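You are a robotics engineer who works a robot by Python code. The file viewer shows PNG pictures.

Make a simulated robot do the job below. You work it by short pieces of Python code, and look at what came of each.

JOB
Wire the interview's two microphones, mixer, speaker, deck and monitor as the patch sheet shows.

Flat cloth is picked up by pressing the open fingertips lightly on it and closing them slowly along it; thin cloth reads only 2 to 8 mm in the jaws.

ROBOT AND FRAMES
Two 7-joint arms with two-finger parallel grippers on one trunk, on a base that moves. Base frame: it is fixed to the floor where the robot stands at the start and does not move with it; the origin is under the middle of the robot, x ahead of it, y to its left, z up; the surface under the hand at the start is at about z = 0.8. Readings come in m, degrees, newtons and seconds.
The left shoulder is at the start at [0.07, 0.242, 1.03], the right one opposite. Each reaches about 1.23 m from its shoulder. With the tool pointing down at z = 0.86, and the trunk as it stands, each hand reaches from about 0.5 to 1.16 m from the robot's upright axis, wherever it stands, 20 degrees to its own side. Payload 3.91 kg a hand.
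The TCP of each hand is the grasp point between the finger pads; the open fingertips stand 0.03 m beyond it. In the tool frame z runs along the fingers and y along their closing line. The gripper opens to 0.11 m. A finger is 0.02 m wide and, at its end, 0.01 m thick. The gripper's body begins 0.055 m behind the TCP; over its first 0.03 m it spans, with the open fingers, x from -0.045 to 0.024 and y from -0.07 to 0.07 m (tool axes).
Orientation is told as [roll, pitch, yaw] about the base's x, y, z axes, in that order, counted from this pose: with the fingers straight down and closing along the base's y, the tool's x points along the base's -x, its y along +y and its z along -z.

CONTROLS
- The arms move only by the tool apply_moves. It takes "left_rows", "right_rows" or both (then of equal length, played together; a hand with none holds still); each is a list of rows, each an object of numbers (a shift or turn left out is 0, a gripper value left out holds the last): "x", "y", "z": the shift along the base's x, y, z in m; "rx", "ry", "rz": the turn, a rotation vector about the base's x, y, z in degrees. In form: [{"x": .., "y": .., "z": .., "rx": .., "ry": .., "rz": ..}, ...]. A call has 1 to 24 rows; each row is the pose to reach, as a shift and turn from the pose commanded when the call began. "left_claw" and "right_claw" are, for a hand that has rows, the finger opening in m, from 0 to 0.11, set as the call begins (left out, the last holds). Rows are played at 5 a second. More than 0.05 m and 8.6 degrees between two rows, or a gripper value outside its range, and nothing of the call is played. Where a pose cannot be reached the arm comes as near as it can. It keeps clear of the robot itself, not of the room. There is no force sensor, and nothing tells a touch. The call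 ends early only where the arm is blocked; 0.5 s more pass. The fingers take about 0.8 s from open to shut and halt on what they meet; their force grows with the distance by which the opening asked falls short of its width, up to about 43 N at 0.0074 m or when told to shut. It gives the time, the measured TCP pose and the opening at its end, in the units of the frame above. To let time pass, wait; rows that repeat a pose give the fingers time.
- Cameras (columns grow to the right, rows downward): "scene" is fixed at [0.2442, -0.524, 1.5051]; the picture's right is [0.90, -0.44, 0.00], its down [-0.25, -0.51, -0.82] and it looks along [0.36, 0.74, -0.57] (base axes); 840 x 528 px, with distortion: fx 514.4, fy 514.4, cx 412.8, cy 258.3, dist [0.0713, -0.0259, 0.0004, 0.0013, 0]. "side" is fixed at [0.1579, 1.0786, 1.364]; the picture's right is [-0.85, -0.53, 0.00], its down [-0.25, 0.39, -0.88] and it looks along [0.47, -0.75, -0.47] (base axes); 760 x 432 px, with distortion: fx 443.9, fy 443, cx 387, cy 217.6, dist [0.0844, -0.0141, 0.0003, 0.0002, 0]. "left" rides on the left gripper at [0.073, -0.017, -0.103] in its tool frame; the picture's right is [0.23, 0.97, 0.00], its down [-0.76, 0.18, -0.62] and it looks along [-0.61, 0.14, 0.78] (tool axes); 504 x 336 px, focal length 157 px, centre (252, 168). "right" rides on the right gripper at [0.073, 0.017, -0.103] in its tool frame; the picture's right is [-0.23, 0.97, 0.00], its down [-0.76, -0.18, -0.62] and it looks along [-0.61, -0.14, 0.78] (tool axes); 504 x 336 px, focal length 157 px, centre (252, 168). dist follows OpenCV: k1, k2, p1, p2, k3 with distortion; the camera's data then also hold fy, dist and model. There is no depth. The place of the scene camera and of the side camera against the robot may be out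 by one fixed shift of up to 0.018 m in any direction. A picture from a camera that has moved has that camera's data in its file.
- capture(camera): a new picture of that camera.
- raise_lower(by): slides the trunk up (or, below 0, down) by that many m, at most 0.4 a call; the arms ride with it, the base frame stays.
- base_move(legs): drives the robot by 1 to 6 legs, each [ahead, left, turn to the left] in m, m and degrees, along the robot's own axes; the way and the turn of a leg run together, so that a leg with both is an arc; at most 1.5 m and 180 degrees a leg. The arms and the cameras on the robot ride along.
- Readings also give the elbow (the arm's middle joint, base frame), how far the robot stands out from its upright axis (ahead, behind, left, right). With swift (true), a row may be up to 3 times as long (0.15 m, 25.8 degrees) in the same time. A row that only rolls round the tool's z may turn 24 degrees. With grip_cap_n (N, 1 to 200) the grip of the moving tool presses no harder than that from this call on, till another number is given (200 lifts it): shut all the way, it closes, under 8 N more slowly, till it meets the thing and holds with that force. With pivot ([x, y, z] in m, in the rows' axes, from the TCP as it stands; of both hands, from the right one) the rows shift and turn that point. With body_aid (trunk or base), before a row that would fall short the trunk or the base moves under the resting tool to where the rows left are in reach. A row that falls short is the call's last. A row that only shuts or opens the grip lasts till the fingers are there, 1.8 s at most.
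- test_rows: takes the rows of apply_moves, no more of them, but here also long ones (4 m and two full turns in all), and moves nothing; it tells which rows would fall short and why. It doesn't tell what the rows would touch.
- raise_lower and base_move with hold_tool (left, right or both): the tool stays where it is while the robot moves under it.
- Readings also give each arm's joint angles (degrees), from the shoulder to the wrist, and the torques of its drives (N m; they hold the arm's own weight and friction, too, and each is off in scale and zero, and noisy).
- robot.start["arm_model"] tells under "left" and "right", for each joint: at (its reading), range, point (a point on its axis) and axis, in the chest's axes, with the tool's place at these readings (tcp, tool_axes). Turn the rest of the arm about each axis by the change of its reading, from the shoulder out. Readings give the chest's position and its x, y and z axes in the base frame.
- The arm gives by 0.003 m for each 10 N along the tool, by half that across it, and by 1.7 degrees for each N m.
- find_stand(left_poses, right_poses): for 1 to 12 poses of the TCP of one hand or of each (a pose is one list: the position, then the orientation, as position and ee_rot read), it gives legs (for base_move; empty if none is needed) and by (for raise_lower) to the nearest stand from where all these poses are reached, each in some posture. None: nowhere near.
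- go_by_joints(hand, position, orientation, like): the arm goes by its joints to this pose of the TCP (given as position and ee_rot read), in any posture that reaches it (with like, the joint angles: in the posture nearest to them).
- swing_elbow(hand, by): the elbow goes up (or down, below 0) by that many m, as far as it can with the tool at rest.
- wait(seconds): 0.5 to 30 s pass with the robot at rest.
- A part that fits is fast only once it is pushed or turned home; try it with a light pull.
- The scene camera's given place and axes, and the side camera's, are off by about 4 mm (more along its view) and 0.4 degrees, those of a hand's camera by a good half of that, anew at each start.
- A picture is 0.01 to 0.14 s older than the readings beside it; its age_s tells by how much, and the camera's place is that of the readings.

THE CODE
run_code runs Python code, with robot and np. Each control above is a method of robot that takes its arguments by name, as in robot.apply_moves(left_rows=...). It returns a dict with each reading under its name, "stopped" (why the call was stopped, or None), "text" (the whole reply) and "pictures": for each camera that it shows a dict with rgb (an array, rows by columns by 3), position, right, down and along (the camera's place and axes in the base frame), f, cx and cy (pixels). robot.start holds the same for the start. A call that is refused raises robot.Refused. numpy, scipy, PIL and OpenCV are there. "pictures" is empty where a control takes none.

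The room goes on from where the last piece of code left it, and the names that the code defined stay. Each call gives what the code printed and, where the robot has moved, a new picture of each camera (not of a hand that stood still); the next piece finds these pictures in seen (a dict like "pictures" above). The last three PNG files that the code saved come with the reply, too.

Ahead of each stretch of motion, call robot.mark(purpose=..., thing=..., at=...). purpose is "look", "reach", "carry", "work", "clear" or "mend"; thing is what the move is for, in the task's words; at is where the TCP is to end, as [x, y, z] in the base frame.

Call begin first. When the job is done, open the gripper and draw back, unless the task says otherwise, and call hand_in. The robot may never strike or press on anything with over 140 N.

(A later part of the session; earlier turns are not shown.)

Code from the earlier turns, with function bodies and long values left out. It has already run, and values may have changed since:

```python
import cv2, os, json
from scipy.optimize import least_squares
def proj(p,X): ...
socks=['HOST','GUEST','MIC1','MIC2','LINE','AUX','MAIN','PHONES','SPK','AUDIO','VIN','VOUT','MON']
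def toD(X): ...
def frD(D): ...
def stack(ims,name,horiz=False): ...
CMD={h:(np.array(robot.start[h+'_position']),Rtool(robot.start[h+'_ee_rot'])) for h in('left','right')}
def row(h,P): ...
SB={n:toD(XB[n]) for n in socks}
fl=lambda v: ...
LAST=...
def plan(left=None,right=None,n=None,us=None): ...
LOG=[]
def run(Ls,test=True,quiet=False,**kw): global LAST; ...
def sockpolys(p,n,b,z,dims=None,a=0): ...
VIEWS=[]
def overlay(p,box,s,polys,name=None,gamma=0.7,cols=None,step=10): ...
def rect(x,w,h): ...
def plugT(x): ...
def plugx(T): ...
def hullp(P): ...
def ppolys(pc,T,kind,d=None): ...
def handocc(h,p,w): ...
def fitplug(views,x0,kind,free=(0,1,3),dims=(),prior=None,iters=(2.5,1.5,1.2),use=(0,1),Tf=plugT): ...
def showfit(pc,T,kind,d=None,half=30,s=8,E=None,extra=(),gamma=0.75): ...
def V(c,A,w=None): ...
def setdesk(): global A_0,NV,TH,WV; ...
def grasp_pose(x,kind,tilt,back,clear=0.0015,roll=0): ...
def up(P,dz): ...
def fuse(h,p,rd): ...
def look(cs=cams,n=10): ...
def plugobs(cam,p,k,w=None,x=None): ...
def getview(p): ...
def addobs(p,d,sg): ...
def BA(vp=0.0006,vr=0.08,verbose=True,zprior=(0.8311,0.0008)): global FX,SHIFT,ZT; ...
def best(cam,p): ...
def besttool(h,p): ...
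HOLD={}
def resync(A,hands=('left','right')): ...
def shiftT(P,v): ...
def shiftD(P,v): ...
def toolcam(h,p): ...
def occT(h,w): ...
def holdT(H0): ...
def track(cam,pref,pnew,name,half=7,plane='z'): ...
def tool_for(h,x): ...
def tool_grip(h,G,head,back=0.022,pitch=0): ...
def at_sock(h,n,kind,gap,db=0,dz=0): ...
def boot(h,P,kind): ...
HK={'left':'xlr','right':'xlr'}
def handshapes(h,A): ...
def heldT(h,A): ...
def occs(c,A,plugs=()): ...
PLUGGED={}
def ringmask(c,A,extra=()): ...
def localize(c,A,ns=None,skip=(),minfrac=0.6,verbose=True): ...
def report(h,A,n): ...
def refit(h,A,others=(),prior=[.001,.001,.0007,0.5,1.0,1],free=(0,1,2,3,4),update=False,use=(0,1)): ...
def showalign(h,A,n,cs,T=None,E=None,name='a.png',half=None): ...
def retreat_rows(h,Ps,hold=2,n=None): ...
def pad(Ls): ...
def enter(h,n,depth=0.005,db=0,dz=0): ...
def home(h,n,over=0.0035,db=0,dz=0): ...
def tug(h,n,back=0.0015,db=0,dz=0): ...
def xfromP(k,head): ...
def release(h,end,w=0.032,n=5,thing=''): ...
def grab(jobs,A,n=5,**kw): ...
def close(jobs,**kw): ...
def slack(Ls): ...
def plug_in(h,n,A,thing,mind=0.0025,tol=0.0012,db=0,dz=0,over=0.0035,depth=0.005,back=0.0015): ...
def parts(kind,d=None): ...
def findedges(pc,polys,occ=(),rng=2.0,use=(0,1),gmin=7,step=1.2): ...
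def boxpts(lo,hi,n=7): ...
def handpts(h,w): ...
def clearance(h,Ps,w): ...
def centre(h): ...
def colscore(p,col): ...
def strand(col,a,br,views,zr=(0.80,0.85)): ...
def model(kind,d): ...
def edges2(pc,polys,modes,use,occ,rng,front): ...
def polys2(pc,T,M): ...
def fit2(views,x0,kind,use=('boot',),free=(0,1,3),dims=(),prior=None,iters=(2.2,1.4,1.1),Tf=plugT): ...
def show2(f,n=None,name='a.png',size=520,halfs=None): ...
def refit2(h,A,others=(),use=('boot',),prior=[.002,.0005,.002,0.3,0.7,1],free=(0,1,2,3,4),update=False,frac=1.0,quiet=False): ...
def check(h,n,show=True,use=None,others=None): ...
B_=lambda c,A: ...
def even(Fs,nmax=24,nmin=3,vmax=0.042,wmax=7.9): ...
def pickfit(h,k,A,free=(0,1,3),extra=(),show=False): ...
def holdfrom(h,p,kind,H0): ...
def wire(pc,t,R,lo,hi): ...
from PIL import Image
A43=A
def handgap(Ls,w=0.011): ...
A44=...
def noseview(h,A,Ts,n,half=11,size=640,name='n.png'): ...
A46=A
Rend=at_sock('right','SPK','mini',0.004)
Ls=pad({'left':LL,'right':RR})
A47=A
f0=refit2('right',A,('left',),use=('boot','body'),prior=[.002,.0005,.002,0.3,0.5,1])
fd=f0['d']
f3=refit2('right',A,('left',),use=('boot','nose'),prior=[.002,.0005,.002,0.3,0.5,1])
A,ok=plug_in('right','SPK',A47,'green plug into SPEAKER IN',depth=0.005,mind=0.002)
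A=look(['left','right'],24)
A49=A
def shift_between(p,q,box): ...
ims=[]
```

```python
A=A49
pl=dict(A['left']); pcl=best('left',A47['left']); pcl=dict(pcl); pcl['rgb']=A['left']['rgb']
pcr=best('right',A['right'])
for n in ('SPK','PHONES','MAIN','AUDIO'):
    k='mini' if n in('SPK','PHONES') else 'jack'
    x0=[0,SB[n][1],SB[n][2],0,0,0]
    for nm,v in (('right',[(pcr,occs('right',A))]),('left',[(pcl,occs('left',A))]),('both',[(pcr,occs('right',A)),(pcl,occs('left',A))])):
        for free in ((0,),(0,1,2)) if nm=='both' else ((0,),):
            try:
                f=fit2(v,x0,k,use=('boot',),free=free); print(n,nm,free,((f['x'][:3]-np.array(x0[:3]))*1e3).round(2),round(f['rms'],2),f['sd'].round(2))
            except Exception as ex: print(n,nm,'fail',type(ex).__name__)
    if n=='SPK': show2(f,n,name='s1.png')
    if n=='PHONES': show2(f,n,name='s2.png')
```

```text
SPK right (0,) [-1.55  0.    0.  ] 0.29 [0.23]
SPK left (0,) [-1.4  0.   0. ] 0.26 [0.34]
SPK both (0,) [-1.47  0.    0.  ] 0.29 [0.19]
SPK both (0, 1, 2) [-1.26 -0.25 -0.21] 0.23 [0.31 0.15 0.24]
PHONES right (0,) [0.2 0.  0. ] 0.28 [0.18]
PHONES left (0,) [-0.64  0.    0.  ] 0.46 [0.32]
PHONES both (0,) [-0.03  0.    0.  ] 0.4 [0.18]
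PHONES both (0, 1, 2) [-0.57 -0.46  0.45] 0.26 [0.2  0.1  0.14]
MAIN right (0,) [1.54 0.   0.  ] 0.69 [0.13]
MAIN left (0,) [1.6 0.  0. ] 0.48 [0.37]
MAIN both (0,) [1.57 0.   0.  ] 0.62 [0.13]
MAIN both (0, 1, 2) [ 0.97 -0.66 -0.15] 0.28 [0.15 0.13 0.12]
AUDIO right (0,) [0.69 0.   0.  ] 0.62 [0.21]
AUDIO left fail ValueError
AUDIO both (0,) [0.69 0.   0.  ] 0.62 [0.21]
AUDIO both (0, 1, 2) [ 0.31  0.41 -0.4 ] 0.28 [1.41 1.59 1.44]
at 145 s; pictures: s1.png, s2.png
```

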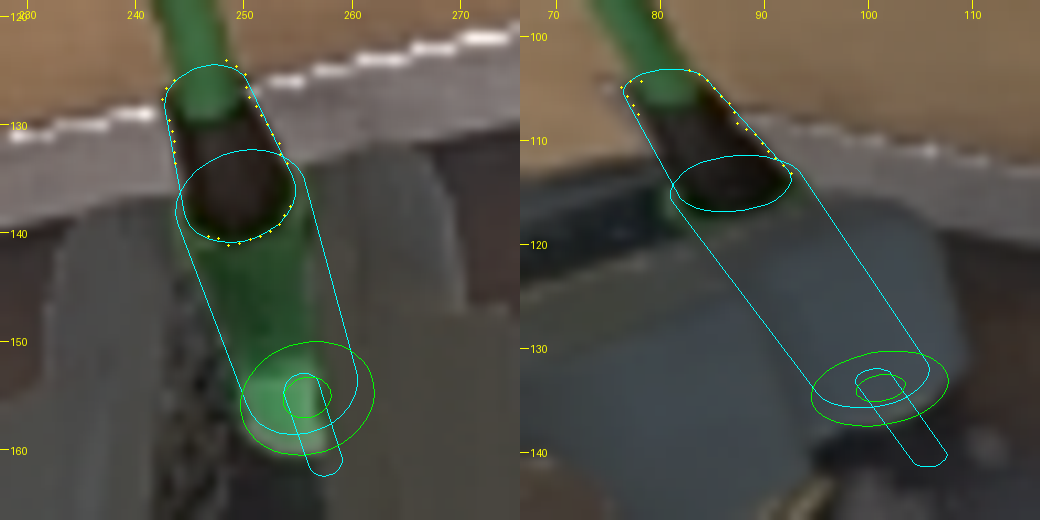

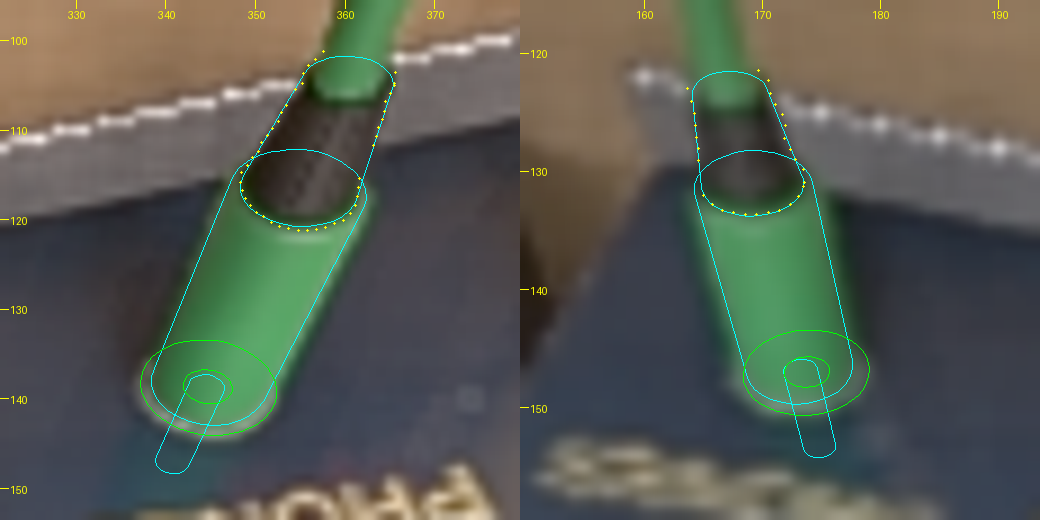

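```python
t,R=besttool('right',A49['right']); print(toD(t))
for x,z in((-0.045,-0.055),(-0.045,-0.065),(-0.045,-0.085),(-0.024,-0.055),(-0.01,0.03)): print((x,z),toD(t+R@[x,0,z]).round(4))
ims=[overlay(pcl,(0,80,170,250),5.5,[],gamma=0.45),overlay(best('left',A47['left']),(0,80,170,250),5.5,[],gamma=0.45)]
stack(ims,'sp.png',True)
S=look(['side','scene'],12)
ims=[overlay(S['side'],(295,150,385,270),7,[],gamma=0.5),overlay(S['scene'],(395,170,500,275),8,[],gamma=0.5)]
stack(ims,'sp2.png',True)
ims=[overlay(best('left',A46['left']),(40,90,230,290),4.5,[],gamma=0.45),overlay(best('right',A46['right']),(270,100,420,230),6,[],gamma=0.45)]
stack(ims,'sp3.png',True)
```

```text
[-0.0274  0.1287  0.8574]
(-0.045, -0.055) [-0.0051  0.1292  0.9248]
(-0.045, -0.065) [-0.0086  0.1292  0.9342]
(-0.045, -0.085) [-0.0158  0.1292  0.9529]
(-0.024, -0.055) [-0.0247  0.129   0.9173]
(-0.01, 0.03) [-0.0074  0.1288  0.833 ]
at 145 s; pictures: sp.png, sp2.png, sp3.png
```

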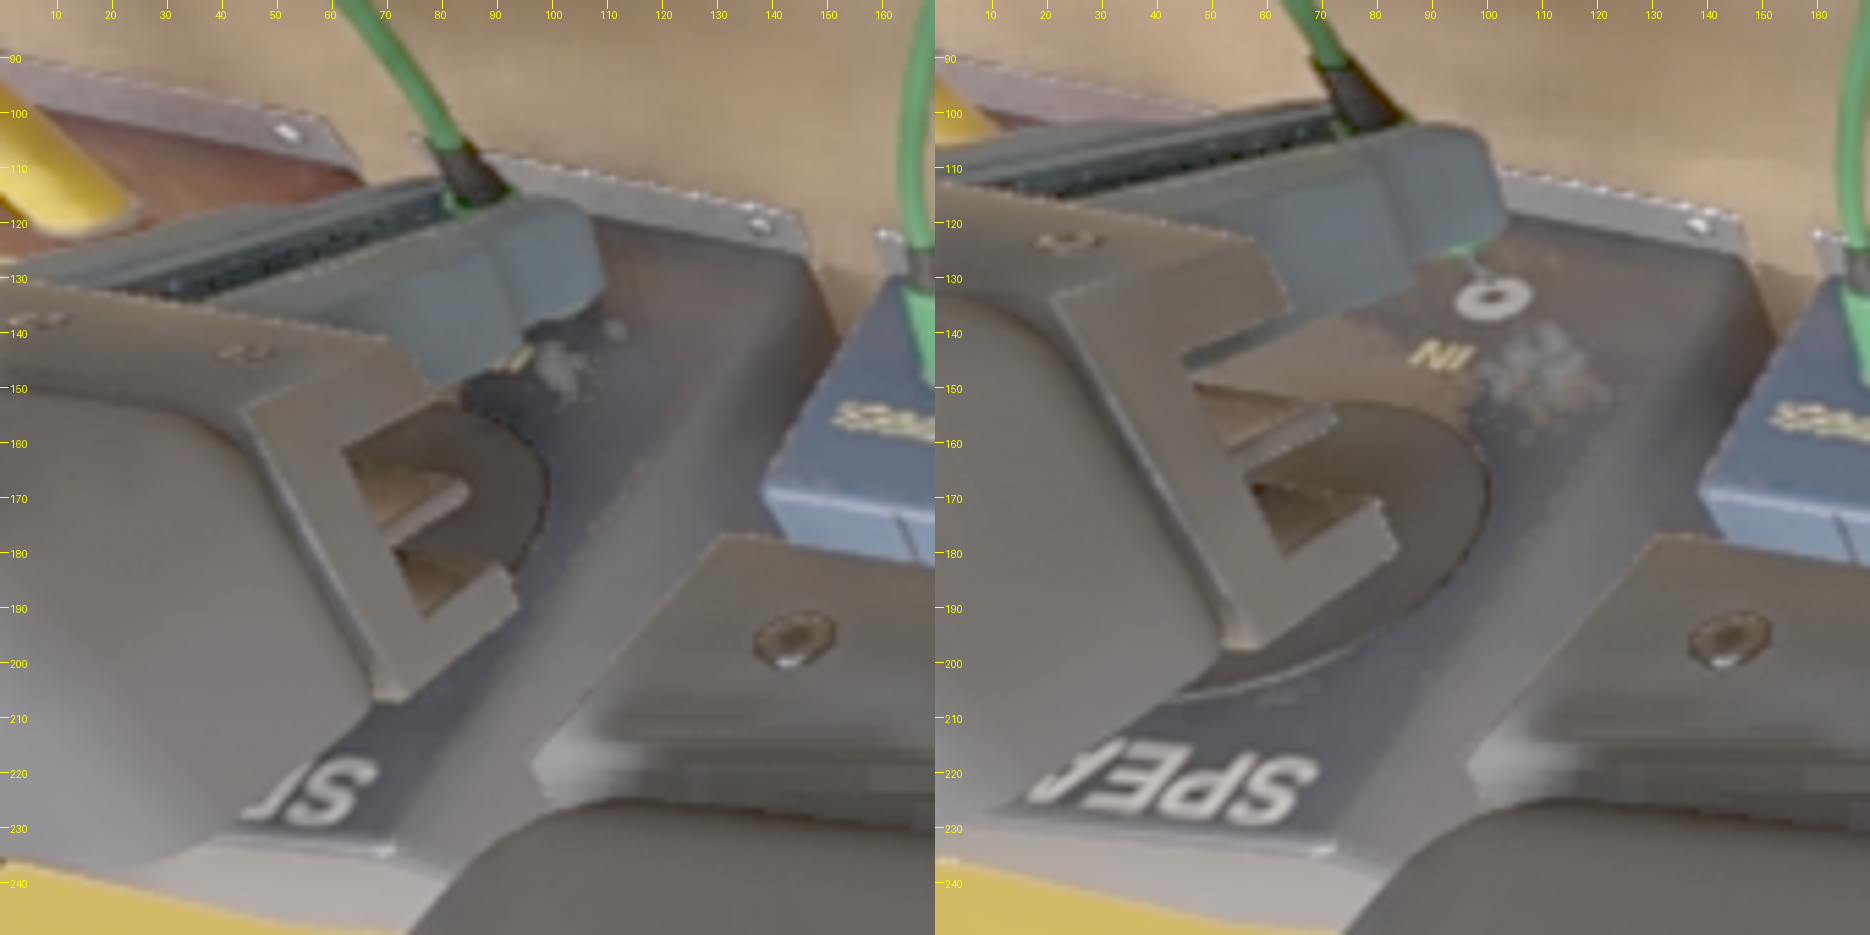

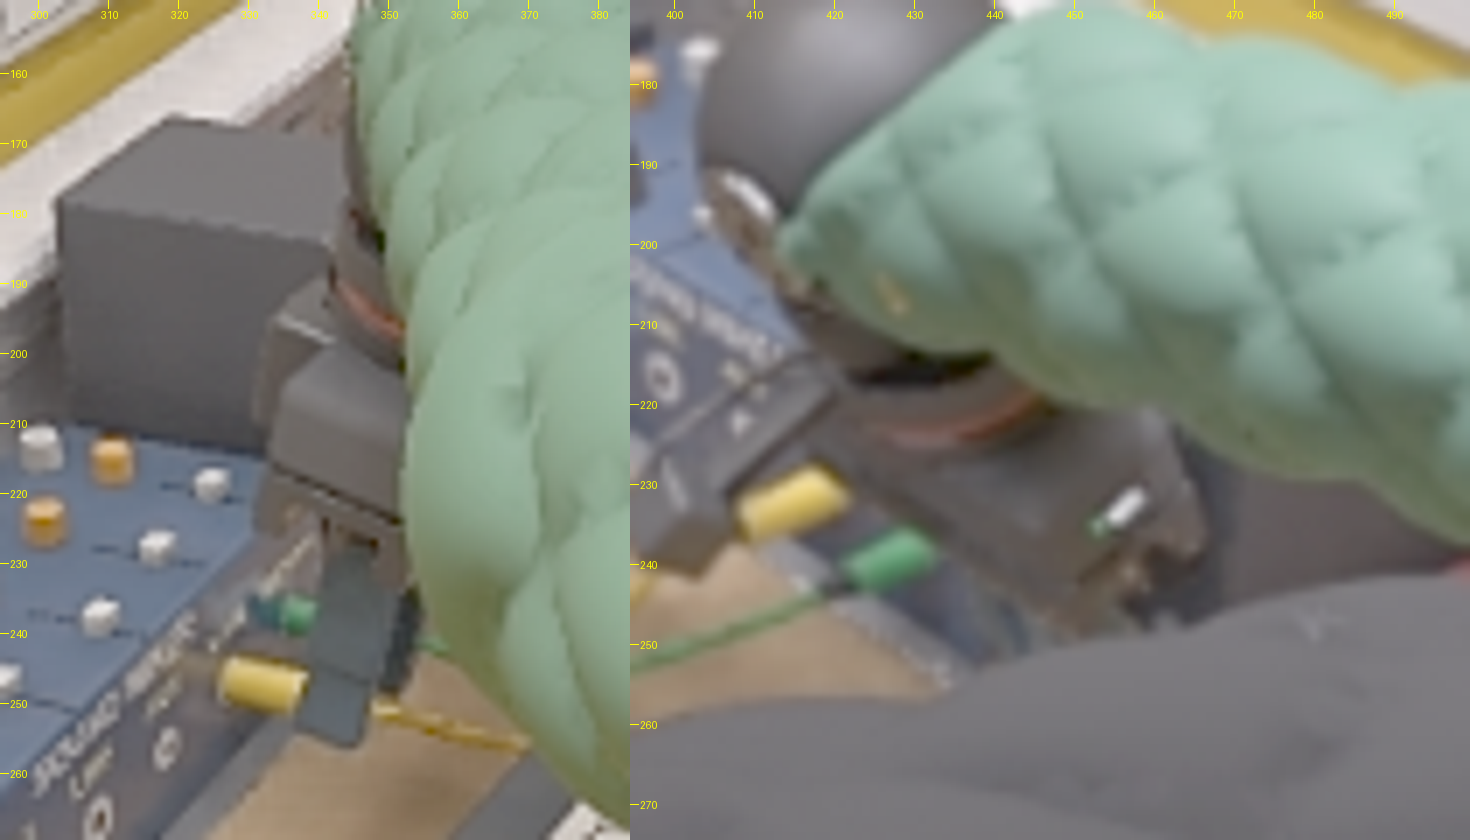

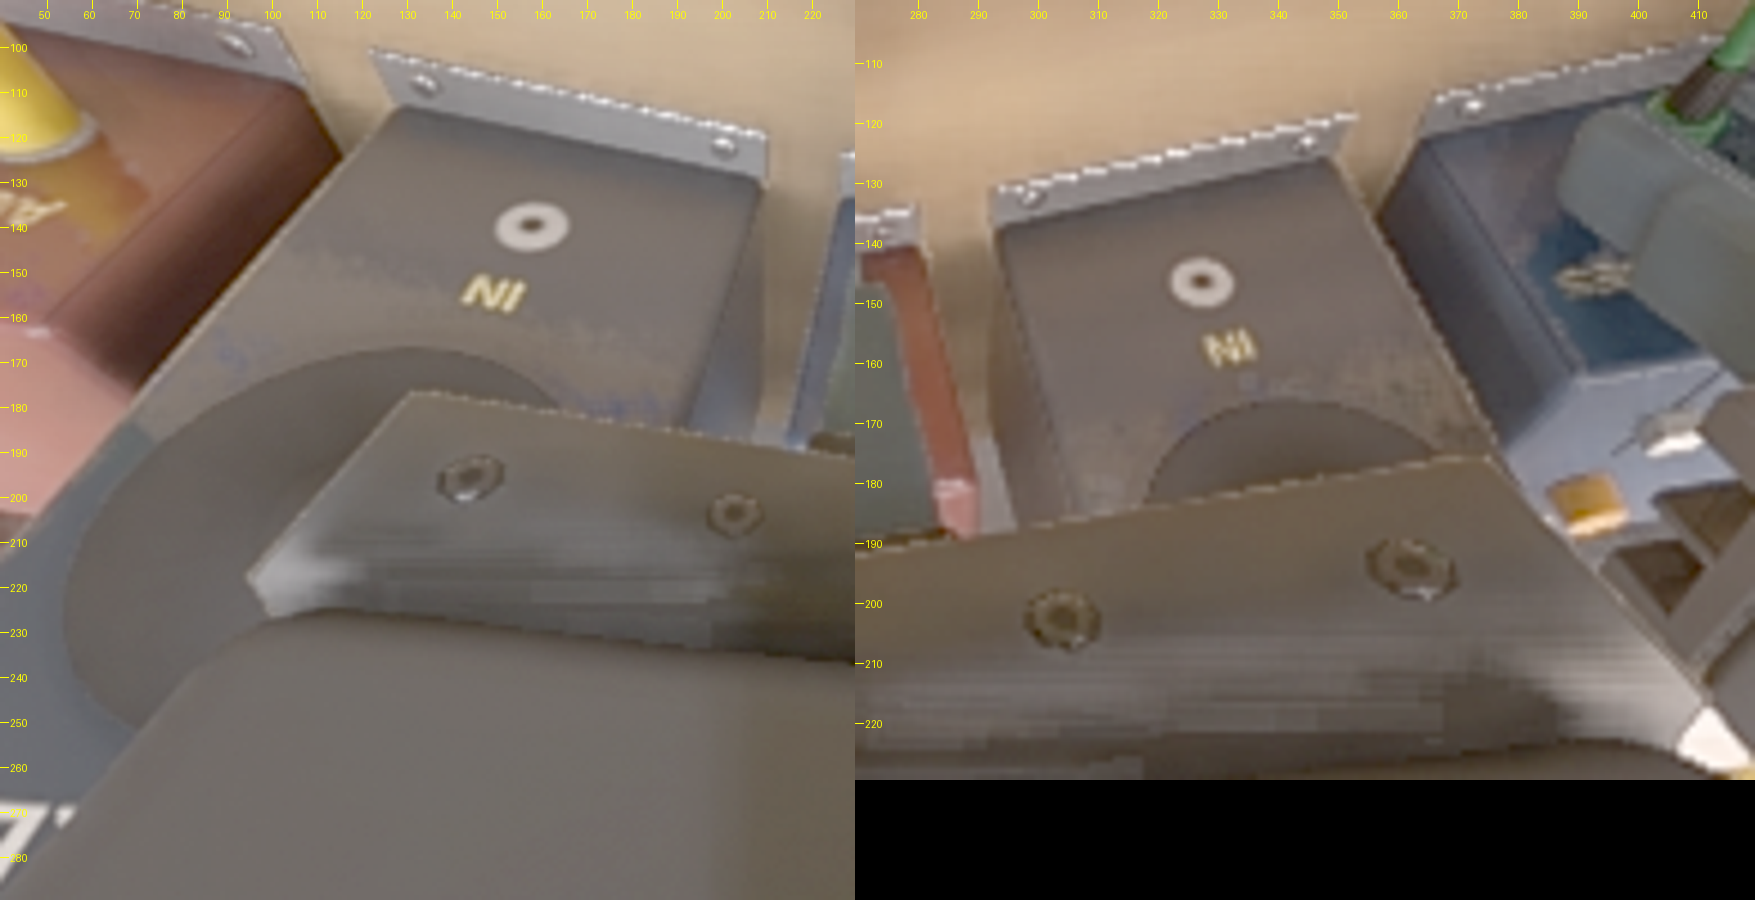

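```python
print(len(VIEWS),VIEWS[0].keys())
for n in socks:
    vs=[v for v in VIEWS if n in v['obs'] and v['c'] in('left','right')]
    if len(vs)<3: continue
    pcs=[best(v['c'],v['p']) for v in vs]
    def rs(x): return np.concatenate([(proj(pc,frD(SB[n]+x*1e-3))-v['obs'][n]).ravel()/v['sg'][n] for pc,v in zip(pcs,vs)])
    s=least_squares(rs,np.zeros(3),diff_step=None,loss='soft_l1',jac=lambda v:np.stack([(rs(v+dv)-rs(v-dv))/0.1 for dv in np.eye(3)*0.05],1))
    print(n,len(vs),s.x.round(2),np.sqrt(np.diag(np.linalg.pinv(s.jac.T@s.jac))).round(2))
for r in LOG[-8:]:
    for h in('left','right'): print(h,r['time'] if 'time' in r else '',np.round(r[h+'_joint torques'],2),end=' | ')
    print()
```

```text
108 dict_keys(['cam', 'p', 'obs', 'sg'])
Traceback (most recent call last):
  File "code98", line 3, in <module>
    vs=[v for v in VIEWS if n in v['obs'] and v['c'] in('left','right')]
                                              ~^^^^^
KeyError: 'c'
at 145 s; pictures: none, as the robot has not moved
```

```python
for n in socks:
    vs=[v for v in VIEWS if n in v['obs'] and v['cam'] in('left','right')]
    if len(vs)<3: continue
    pcs=[best(v['cam'],v['p']) for v in vs]
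    def rs(x): return np.concatenate([(proj(pc,frD(SB[n]+x*1e-3))-v['obs'][n]).ravel()/v['sg'][n] for pc,v in zip(pcs,vs)])
    s=least_squares(rs,np.zeros(3),loss='soft_l1',jac=lambda v:np.stack([(rs(v+dv)-rs(v-dv))/0.1 for dv in np.eye(3)*0.05],1))
    print(n,len(vs),s.x.round(2),np.sqrt(np.diag(np.linalg.pinv(s.jac.T@s.jac))).round(2))
for r in LOG[-8:]:
    for h in('left','right'): print(h,np.round(r[h+'_joint torques'],2),end=' | ')
    print()
```

```text
HOST 4 [ 0.2   0.12 -0.09] [0.49 0.52 0.44]
GUEST 30 [-0.01 -0.    0.  ] [0.04 0.03 0.04]
MIC1 8 [-0.01  0.02  0.01] [0.11 0.13 0.09]
MIC2 5 [ 0.02 -0.   -0.01] [0.14 0.12 0.16]
LINE 40 [-0.02  0.02  0.  ] [0.03 0.03 0.03]
AUX 41 [ 0.   -0.    0.01] [0.03 0.02 0.03]
MAIN 36 [-0. -0. -0.] [0.02 0.02 0.03]
PHONES 54 [-0.01  0.    0.01] [0.02 0.02 0.02]
SPK 55 [ 0.01 -0.03 -0.03] [0.02 0.02 0.02]
AUDIO 24 [ 0.01  0.   -0.  ] [0.04 0.05 0.04]
VIN 18 [0.01 0.01 0.  ] [0.04 0.04 0.04]
VOUT 16 [ 0.01 -0.01 -0.  ] [0.05 0.04 0.05]
MON 6 [-0.01  0.    0.  ] [0.2  0.35 0.27]
left [41.17  1.13 18.24  1.59 -0.15  0.22  0.08] | right [41.32 -5.45 30.82  5.26  0.01 -1.33 -0.05] | 
left [40.74  1.76 18.15  0.05 -0.72  0.2  -0.03] | right [40.74 -6.69 29.71  5.75  0.09 -1.12  0.08] | 
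left [43.65  2.62 19.48 -3.75 -2.07 -0.19  0.15] | right [41.63 -5.92 29.57  5.33  0.15 -1.17  0.03] | 
left [38.53  2.68 17.23  2.54  0.36  0.68  0.1 ] | right [41.87 -5.74 29.4   4.81  0.16 -0.98  0.12] | 
left [35.12  2.29 18.22  1.18 -0.18  0.22 -0.01] | right [44.06 -6.6  31.18  6.23  0.32 -1.29  0.09] | 
left [34.68  2.07 18.19  1.42 -0.11  0.18 -0.05] | right [43.98 -5.9  31.07  2.86 -0.56 -1.91  0.02] | 
left [34.91  1.19 17.88  1.65 -0.19  0.23  0.03] | right [49.54 -2.02 34.09 -3.64 -2.67 -1.46  0.01] | 
left [35.91  1.64 19.24  2.16 -0.21  0.16 -0.03] | right [44.65 -7.58 31.29  5.35  0.14 -1.75 -0.18] |
at 145 s; pictures: none, as the robot has not moved
```

```python
robot.mark(purpose='work',thing='green plug into SPEAKER IN',at=fl(at_sock('right','SPK','mini',-0.014)[0]))
home('right','SPK',over=0.005)
A=look(['left','right'],16); localize('right',A); A50=A
report('right',A,'SPK'); print(LAST['right_joint torques'],LAST['right_gripper_width'])
print('left bg',shift_between(A47['left'],A['left'],(290,140,460,215)),shift_between(A49['left'],A['left'],(115,115,220,185)))
print('boot in left cam',shift_between(A49['left'],A['left'],(74,98,96,120)),'own boot',shift_between(A49['right'],A['right'],(242,126,256,146)))
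pcl2=dict(pcl); pcl2['rgb']=A['left']['rgb']; pcr2=best('right',A['right'])
for free in((0,),(0,1,2)):
    f=fit2([(pcr2,occs('right',A)),(pcl2,occs('left',A))],[0,SB['SPK'][1],SB['SPK'][2],0,0,0],'mini',use=('boot',),free=free); print(((f['x'][:3]-SB['SPK'])*1e3).round(2),f['rms'])
show2(f,'SPK')
```

```text
right d [0.8  0.1  0.54] [-0.02 -0.05  0.02] {'AUX': [-0.0, 0.0], 'VIN': [0.0, 0.0]}
right tip - socket (a,b,z) mm [13.61 -0.41  0.03] head,pitch,roll [ 0.33 -0.78 -0.19]
[48.42, -3.79, 35.04, -5.69, -2.86, -1.49, -0.28] 0.0103
left bg (0.995, array([-0.56, -0.12], dtype=float32)) (0.985, array([0.16, 0.12], dtype=float32))
boot in left cam (0.983, array([0.7 , 0.71], dtype=float32)) own boot (0.964, array([ 0.16, -0.01], dtype=float32))
[-0.7  0.   0. ] 0.4166791893514416
[-0.04 -0.72 -0.74] 0.23264487904238249
at 146 s; pictures: scene, side, a.png
```

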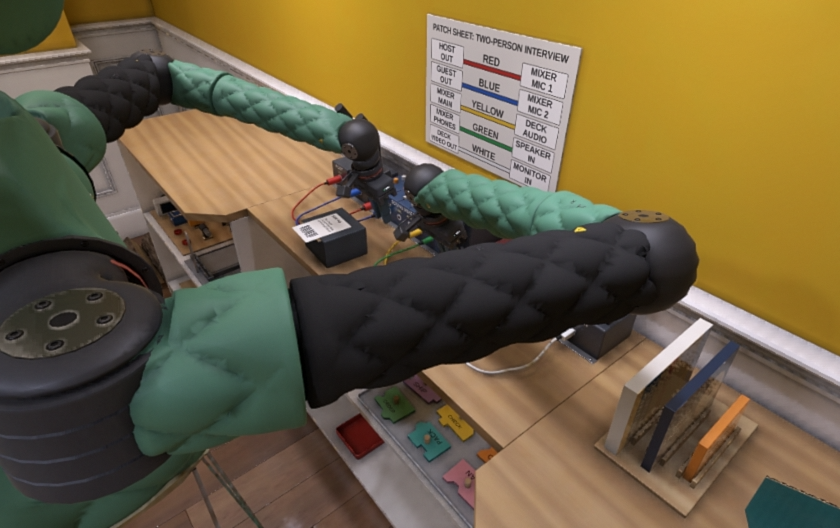

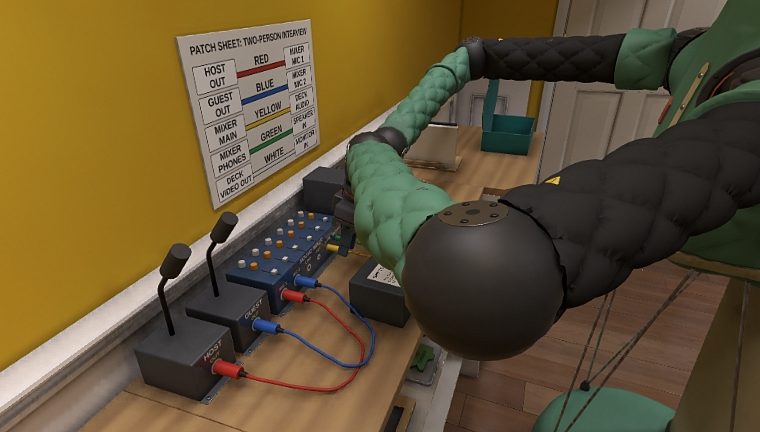

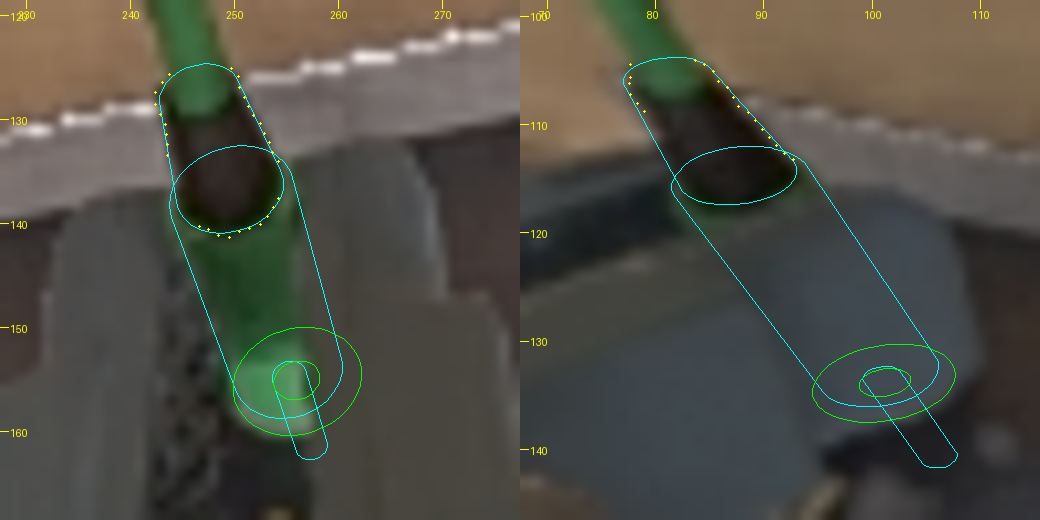

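```python
tug('right','SPK',back=0.003)
A=look(['left','right'],16); localize('right',A); A51=A
report('right',A,'SPK'); print(LAST['right_joint torques'],LAST['right_gripper_width'])
print('left bg',shift_between(A49['left'],A['left'],(290,140,460,215)),shift_between(A49['left'],A['left'],(115,115,220,185)))
print('boot in left cam',shift_between(A49['left'],A['left'],(74,98,96,120)),'own boot',shift_between(A49['right'],A['right'],(242,126,256,146)))
ims=[overlay(best('right',B['right']),(232,120,272,168),13,sockpolys(best('right',B['right']),'SPK',SB['SPK'][1],SB['SPK'][2]),gamma=0.6) for B in (A49,A50,A51)]
stack(ims,'own.png',True)
```

```text
right d [0.38 0.63 0.33] [ 0.07 -0.01  0.02] {'AUX': [0.0, 0.0], 'VIN': [0.0, -0.0]}
right tip - socket (a,b,z) mm [13.51 -0.3   0.19] head,pitch,roll [ 0.23  0.3  -0.21]
[42.88, -8.37, 27.54, 7.7, 1.23, -1.37, 0.03] 0.0103
left bg (0.997, array([ 0.18, -0.02], dtype=float32)) (0.993, array([ 0.05, -0.05], dtype=float32))
boot in left cam (0.988, array([ 0.1 , -0.25], dtype=float32)) own boot (0.993, array([-0.01, -0.02], dtype=float32))
at 147 s; pictures: scene, side, own.png
```

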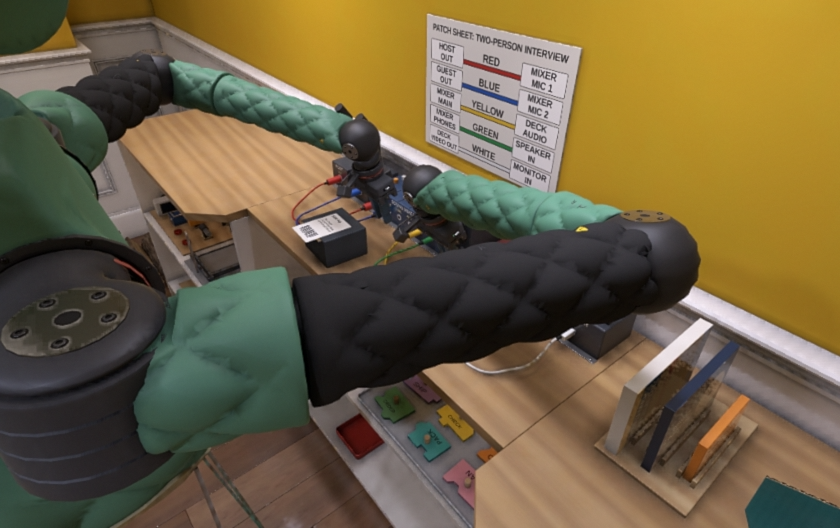

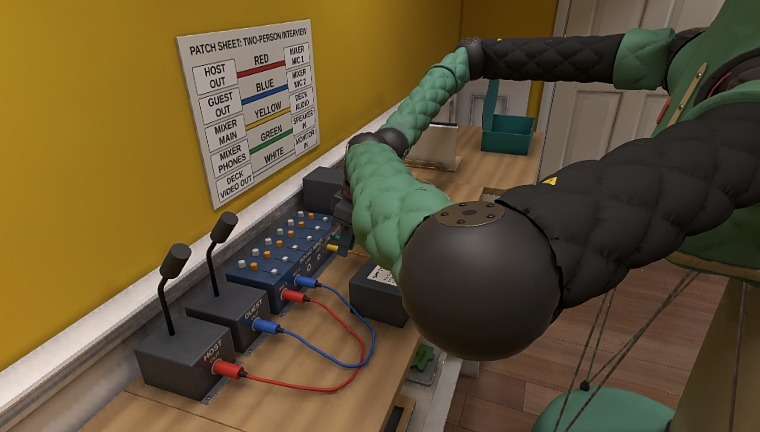

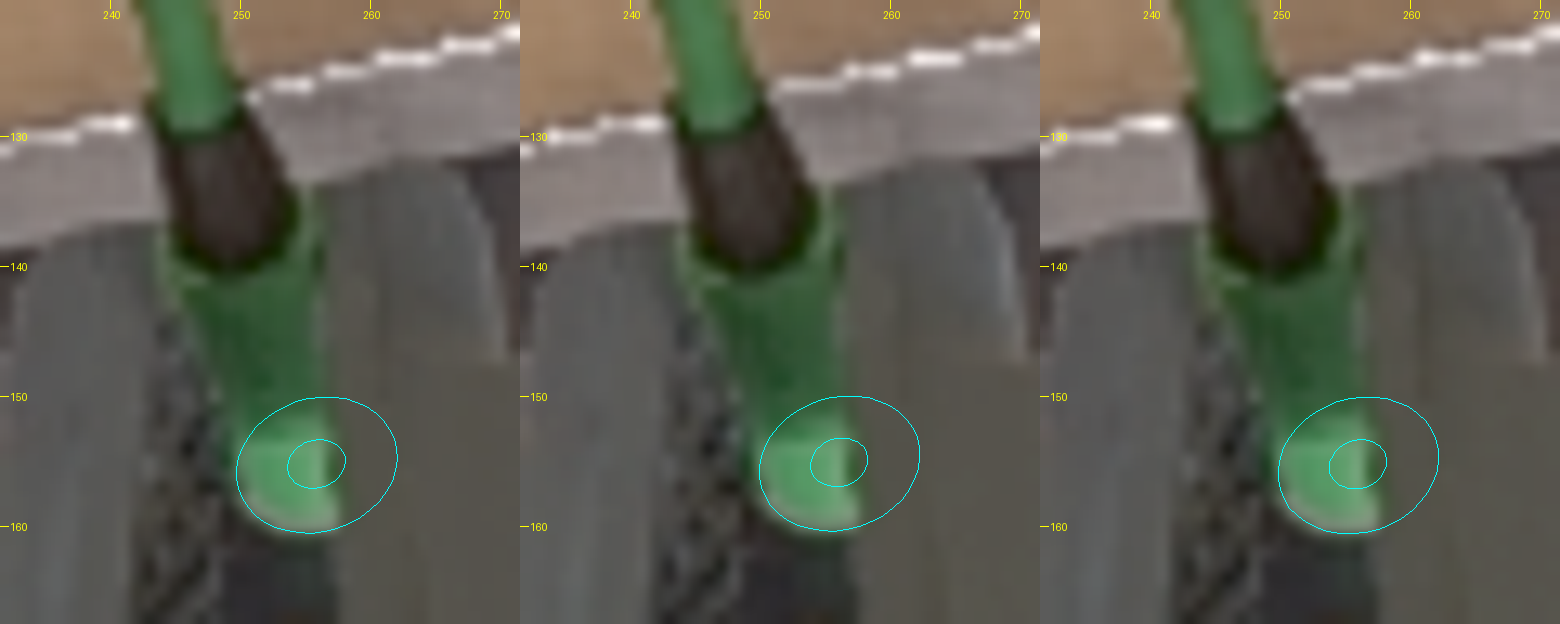

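```python
P0_=shiftD(CMD['right'],[0.002,0,0]); E1=shiftD(shiftT(P0_,[0,0,-0.05]),[-0.008,0,0])
robot.mark(purpose='clear',thing='green plug in SPEAKER IN',at=fl(E1[0]))
run({'right':retreat_rows('right',[shiftT(P0_,[0,0,-0.025]),E1],n=4)},right_claw=0.05)
PLUGGED['SPK']='mini'; HK['right']=None
A=look(['left','right'],24); localize('right',A); A52=A
print('left bg',shift_between(A47['left'],A['left'],(290,140,460,215)),shift_between(A47['left'],A['left'],(115,115,220,185)))
pcl3=dict(pcl); pcl3['rgb']=A['left']['rgb']; pcr3=best('right',A['right'])
for n in ('SPK','PHONES'):
    x0=[0,SB[n][1],SB[n][2],0,0,0]
    for use in(('boot',),('boot','body')):
      for nm,v in (('right',[(pcr3,occs('right',A))]),('left',[(pcl3,occs('left',A))]),('both',[(pcr3,occs('right',A)),(pcl3,occs('left',A))])):
        for free in ((0,),(0,1,2)) if nm=='both' else ((0,),):
            f=fit2(v,x0,'mini',use=use,free=free); print(n,use,nm,free,((f['x'][:3]-np.array(x0[:3]))*1e3).round(2),round(f['rms'],2),f['sd'].round(2))
    show2(f,n,name=f's_{n}.png',size=700)
```

```text
t 148.6 stopped None
 left tcpD [-0.0772  0.3128  0.8963] err(mm) [-0.3  0.5 -1.6] roterr [ 0.3  0.3 -0. ] w 0.0215 q [  86   59  -98  120 -111   75 -115] elb [-0.4   0.73  1.17]
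 right tcpD [-0.0533  0.1286  0.904 ] err(mm) [ 0.6 -0.1  0.1] roterr [-0.2 -0.4  0.2] w 0.0501 q [  91   21 -102  108 -115   78  -89] elb [-0.19 -0.36  1.19]
 chest [0.0174, 0.0474, 1.1882]
right d [-0.7  -0.24 -0.09] [-0.02  0.03 -0.02] {'LINE': [-0.0, -0.0], 'AUX': [0.0, -0.0], 'VIN': [-0.0, -0.0]}
left bg (0.997, array([-0.14, -0.04], dtype=float32)) (0.989, array([-0.39,  0.02], dtype=float32))
SPK ('boot',) right (0,) [-1.1  0.   0. ] 0.28 [0.3]
SPK ('boot',) left (0,) [-0.71  0.    0.  ] 0.26 [0.18]
SPK ('boot',) both (0,) [-0.8  0.   0. ] 0.26 [0.16]
SPK ('boot',) both (0, 1, 2) [-0.55 -0.19 -0.38] 0.23 [0.22 0.16 0.21]
SPK ('boot', 'body') right (0,) [-0.99  0.    0.  ] 0.35 [0.29]
SPK ('boot', 'body') left (0,) [-0.71  0.    0.  ] 0.48 [0.17]
SPK ('boot', 'body') both (0,) [-0.76  0.    0.  ] 0.43 [0.15]
SPK ('boot', 'body') both (0, 1, 2) [-0.68 -0.11 -0.09] 0.43 [0.21 0.13 0.18]
PHONES ('boot',) right (0,) [0.07 0.   0.  ] 0.31 [0.26]
PHONES ('boot',) left (0,) [-0.35  0.    0.  ] 0.42 [0.39]
PHONES ('boot',) both (0,) [-0.05  0.    0.  ] 0.35 [0.22]
PHONES ('boot',) both (0, 1, 2) [-0.41 -0.34  0.39] 0.28 [0.26 0.1  0.2 ]
PHONES ('boot', 'body') right (0,) [0.16 0.   0.  ] 0.43 [0.24]
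PHONES ('boot', 'body') left (0,) [0.44 0.   0.  ] 0.51 [0.38]
PHONES ('boot', 'body') both (0,) [0.2 0.  0. ] 0.47 [0.2]
PHONES ('boot', 'body') both (0, 1, 2) [-0.3  -0.28  0.59] 0.43 [0.23 0.08 0.16]
at 149 s; pictures: scene, right, side, s_SPK.png, s_PHONES.png
```

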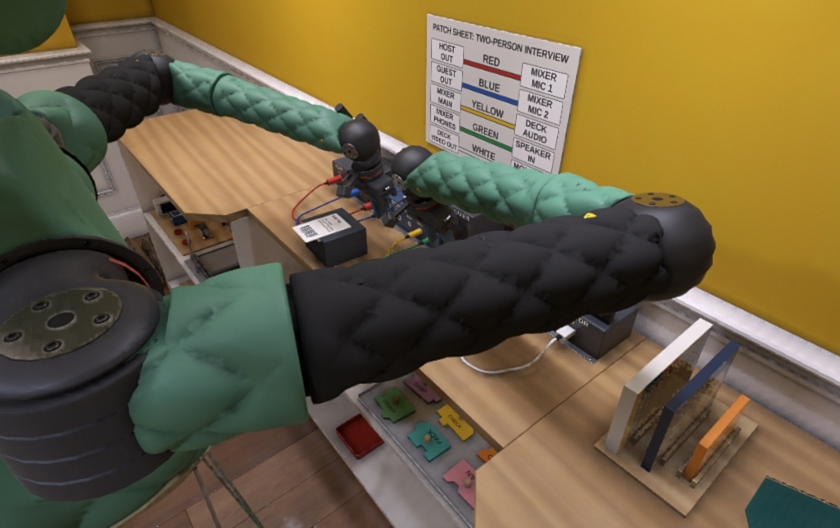

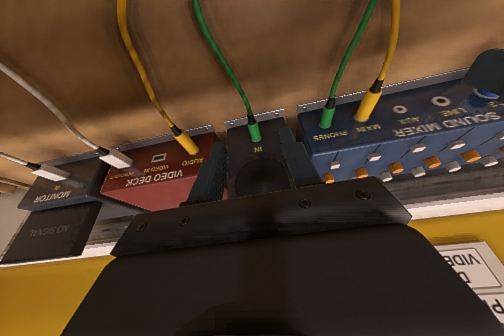

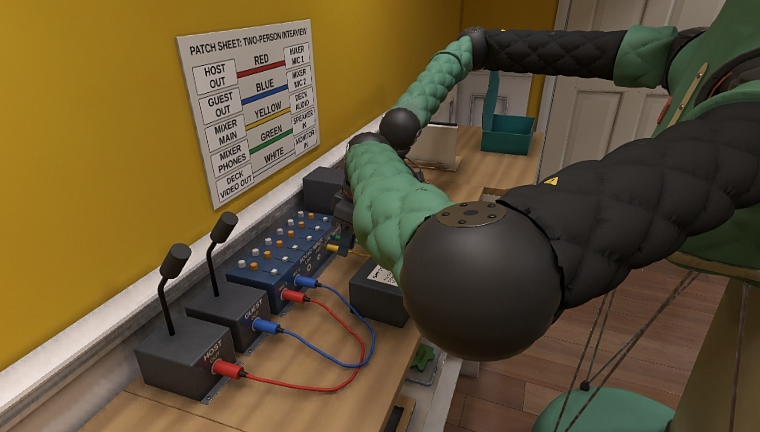

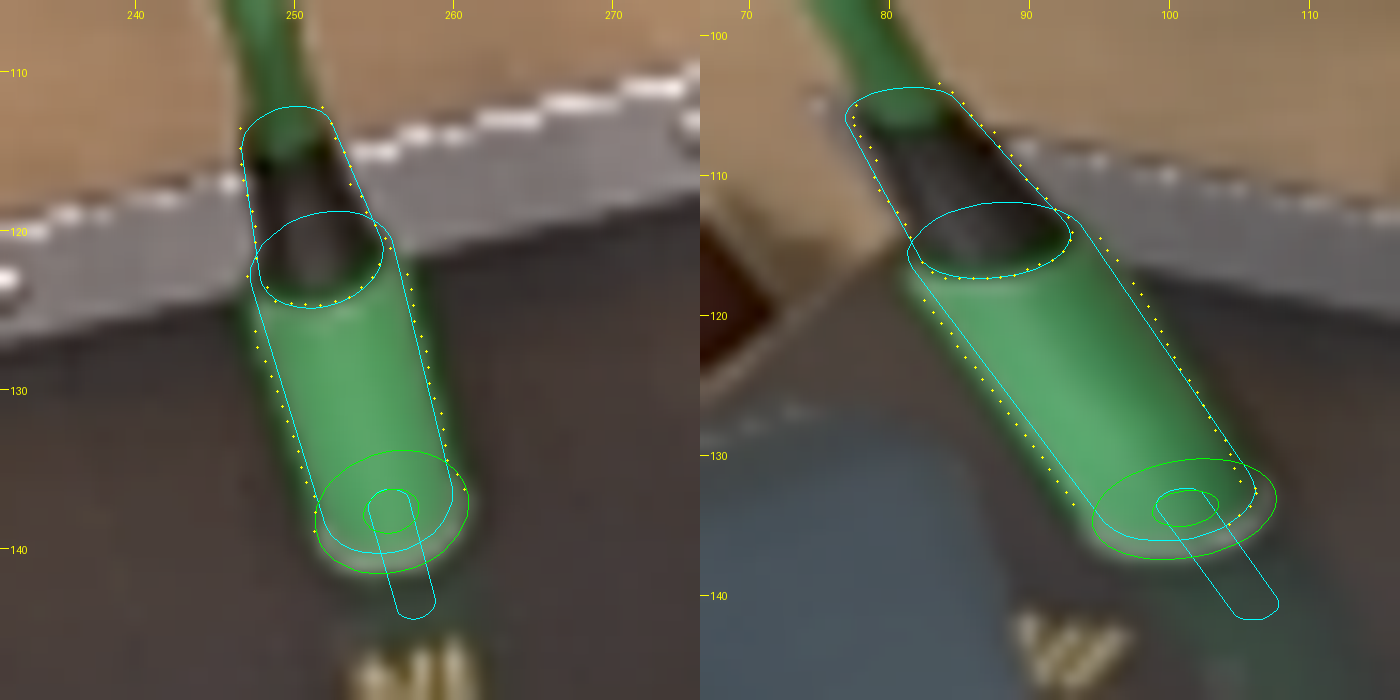

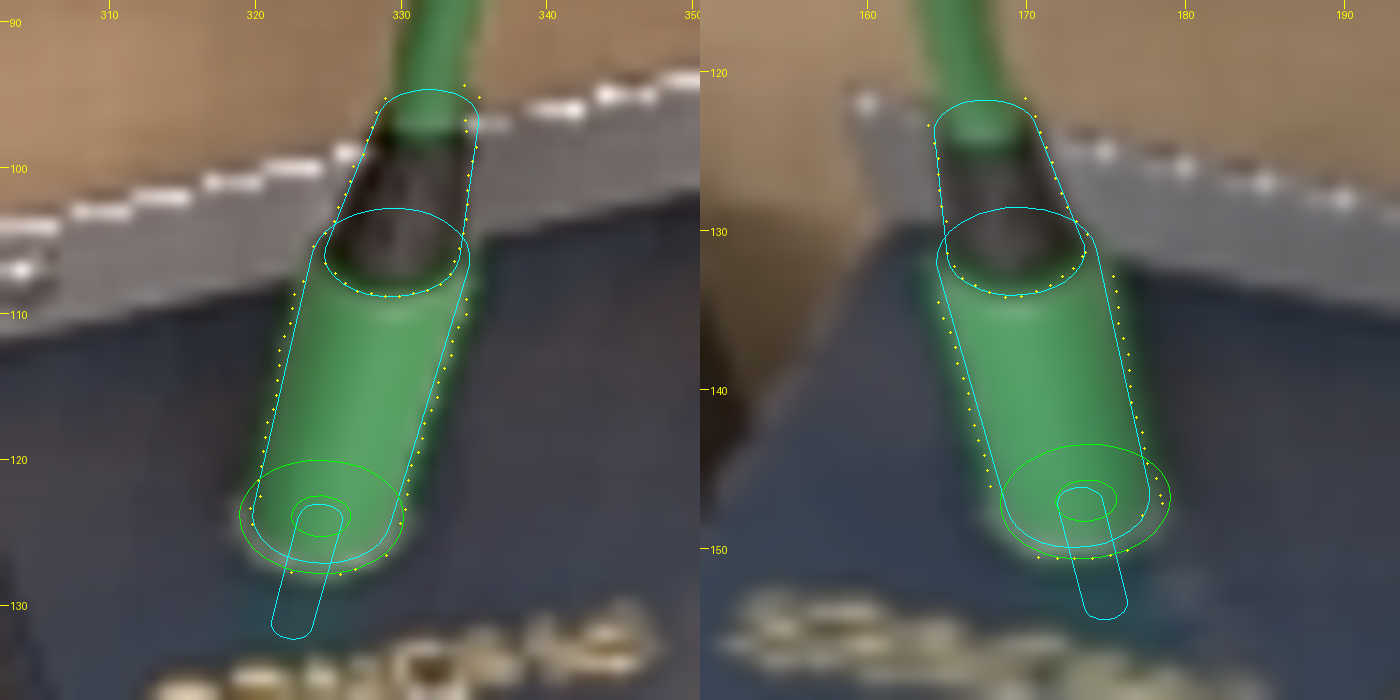

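```python
Le=[shiftD(CMD['left'],[-0.015,0.003,0.055]),shiftD(CMD['left'],[-0.11,0.03,0.14])]
Re=[shiftD(CMD['right'],[-0.035,-0.02,0.05]),shiftD(CMD['right'],[-0.13,-0.13,0.135])]
Ls=plan(left=Le,right=Re)
print(len(Ls['left']),handgap(Ls,0.11),clearance('left',Ls['left'],0.11),clearance('right',Ls['right'],0.11))
t=robot.test_rows(**{h+'_rows':[row(h,P) for P in Ls[h]] for h in Ls})['text']; print(t)
if 'fall short' not in t:
    robot.mark(purpose='clear',thing='wired leads',at=fl(Re[-1][0]))
    run(Ls,left_claw=0.11,right_claw=0.11)
    A53=look(['scene','side','left','right'],16)
    Image.fromarray(np.clip(A53['scene']['rgb'],0,255).astype(np.uint8)).crop((270,90,690,390)).resize((1680,1200),Image.LANCZOS).save('/tmp/f1.png')
    Image.fromarray(np.clip(A53['side']['rgb'],0,255).astype(np.uint8)).crop((120,130,500,410)).resize((1520,1120),Image.LANCZOS).save('/tmp/f2.png')
    W=Image.new('RGB',(1512,1260))
    for i,h in enumerate(('left','right')): W.paste(Image.fromarray(np.clip(A53[h]['rgb'],0,255).astype(np.uint8)).crop((0,0,504,210)).rotate(180).resize((1512,630),Image.LANCZOS),(0,630*i))
    W.save('/tmp/f3.png')
```

```text
8 [0.043 0.052 0.07  0.094 0.126 0.165 0.195 0.201] {} {}
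every row is in reach
t 150.8 stopped None
 left tcpD [-0.1862  0.3452  1.036 ] err(mm) [ 0.7  2.9 -1.9] roterr [ 0.1  0.4 -0.1] w 0.1102 q [  96   70  -92  135 -100   85 -115] elb [-0.49  0.78  1.21]
 right tcpD [-0.1858 -0.0023  1.0394] err(mm) [-1.9 -1.1  0.5] roterr [-0.3 -0.1  0.3] w 0.1096 q [ 100   37  -96  132 -106   86  -85] elb [-0.27 -0.5   1.26]
 chest [0.0157, 0.0468, 1.188]
at 151 s; pictures: scene, right, left, side, f1.png, f2.png, f3.png
```

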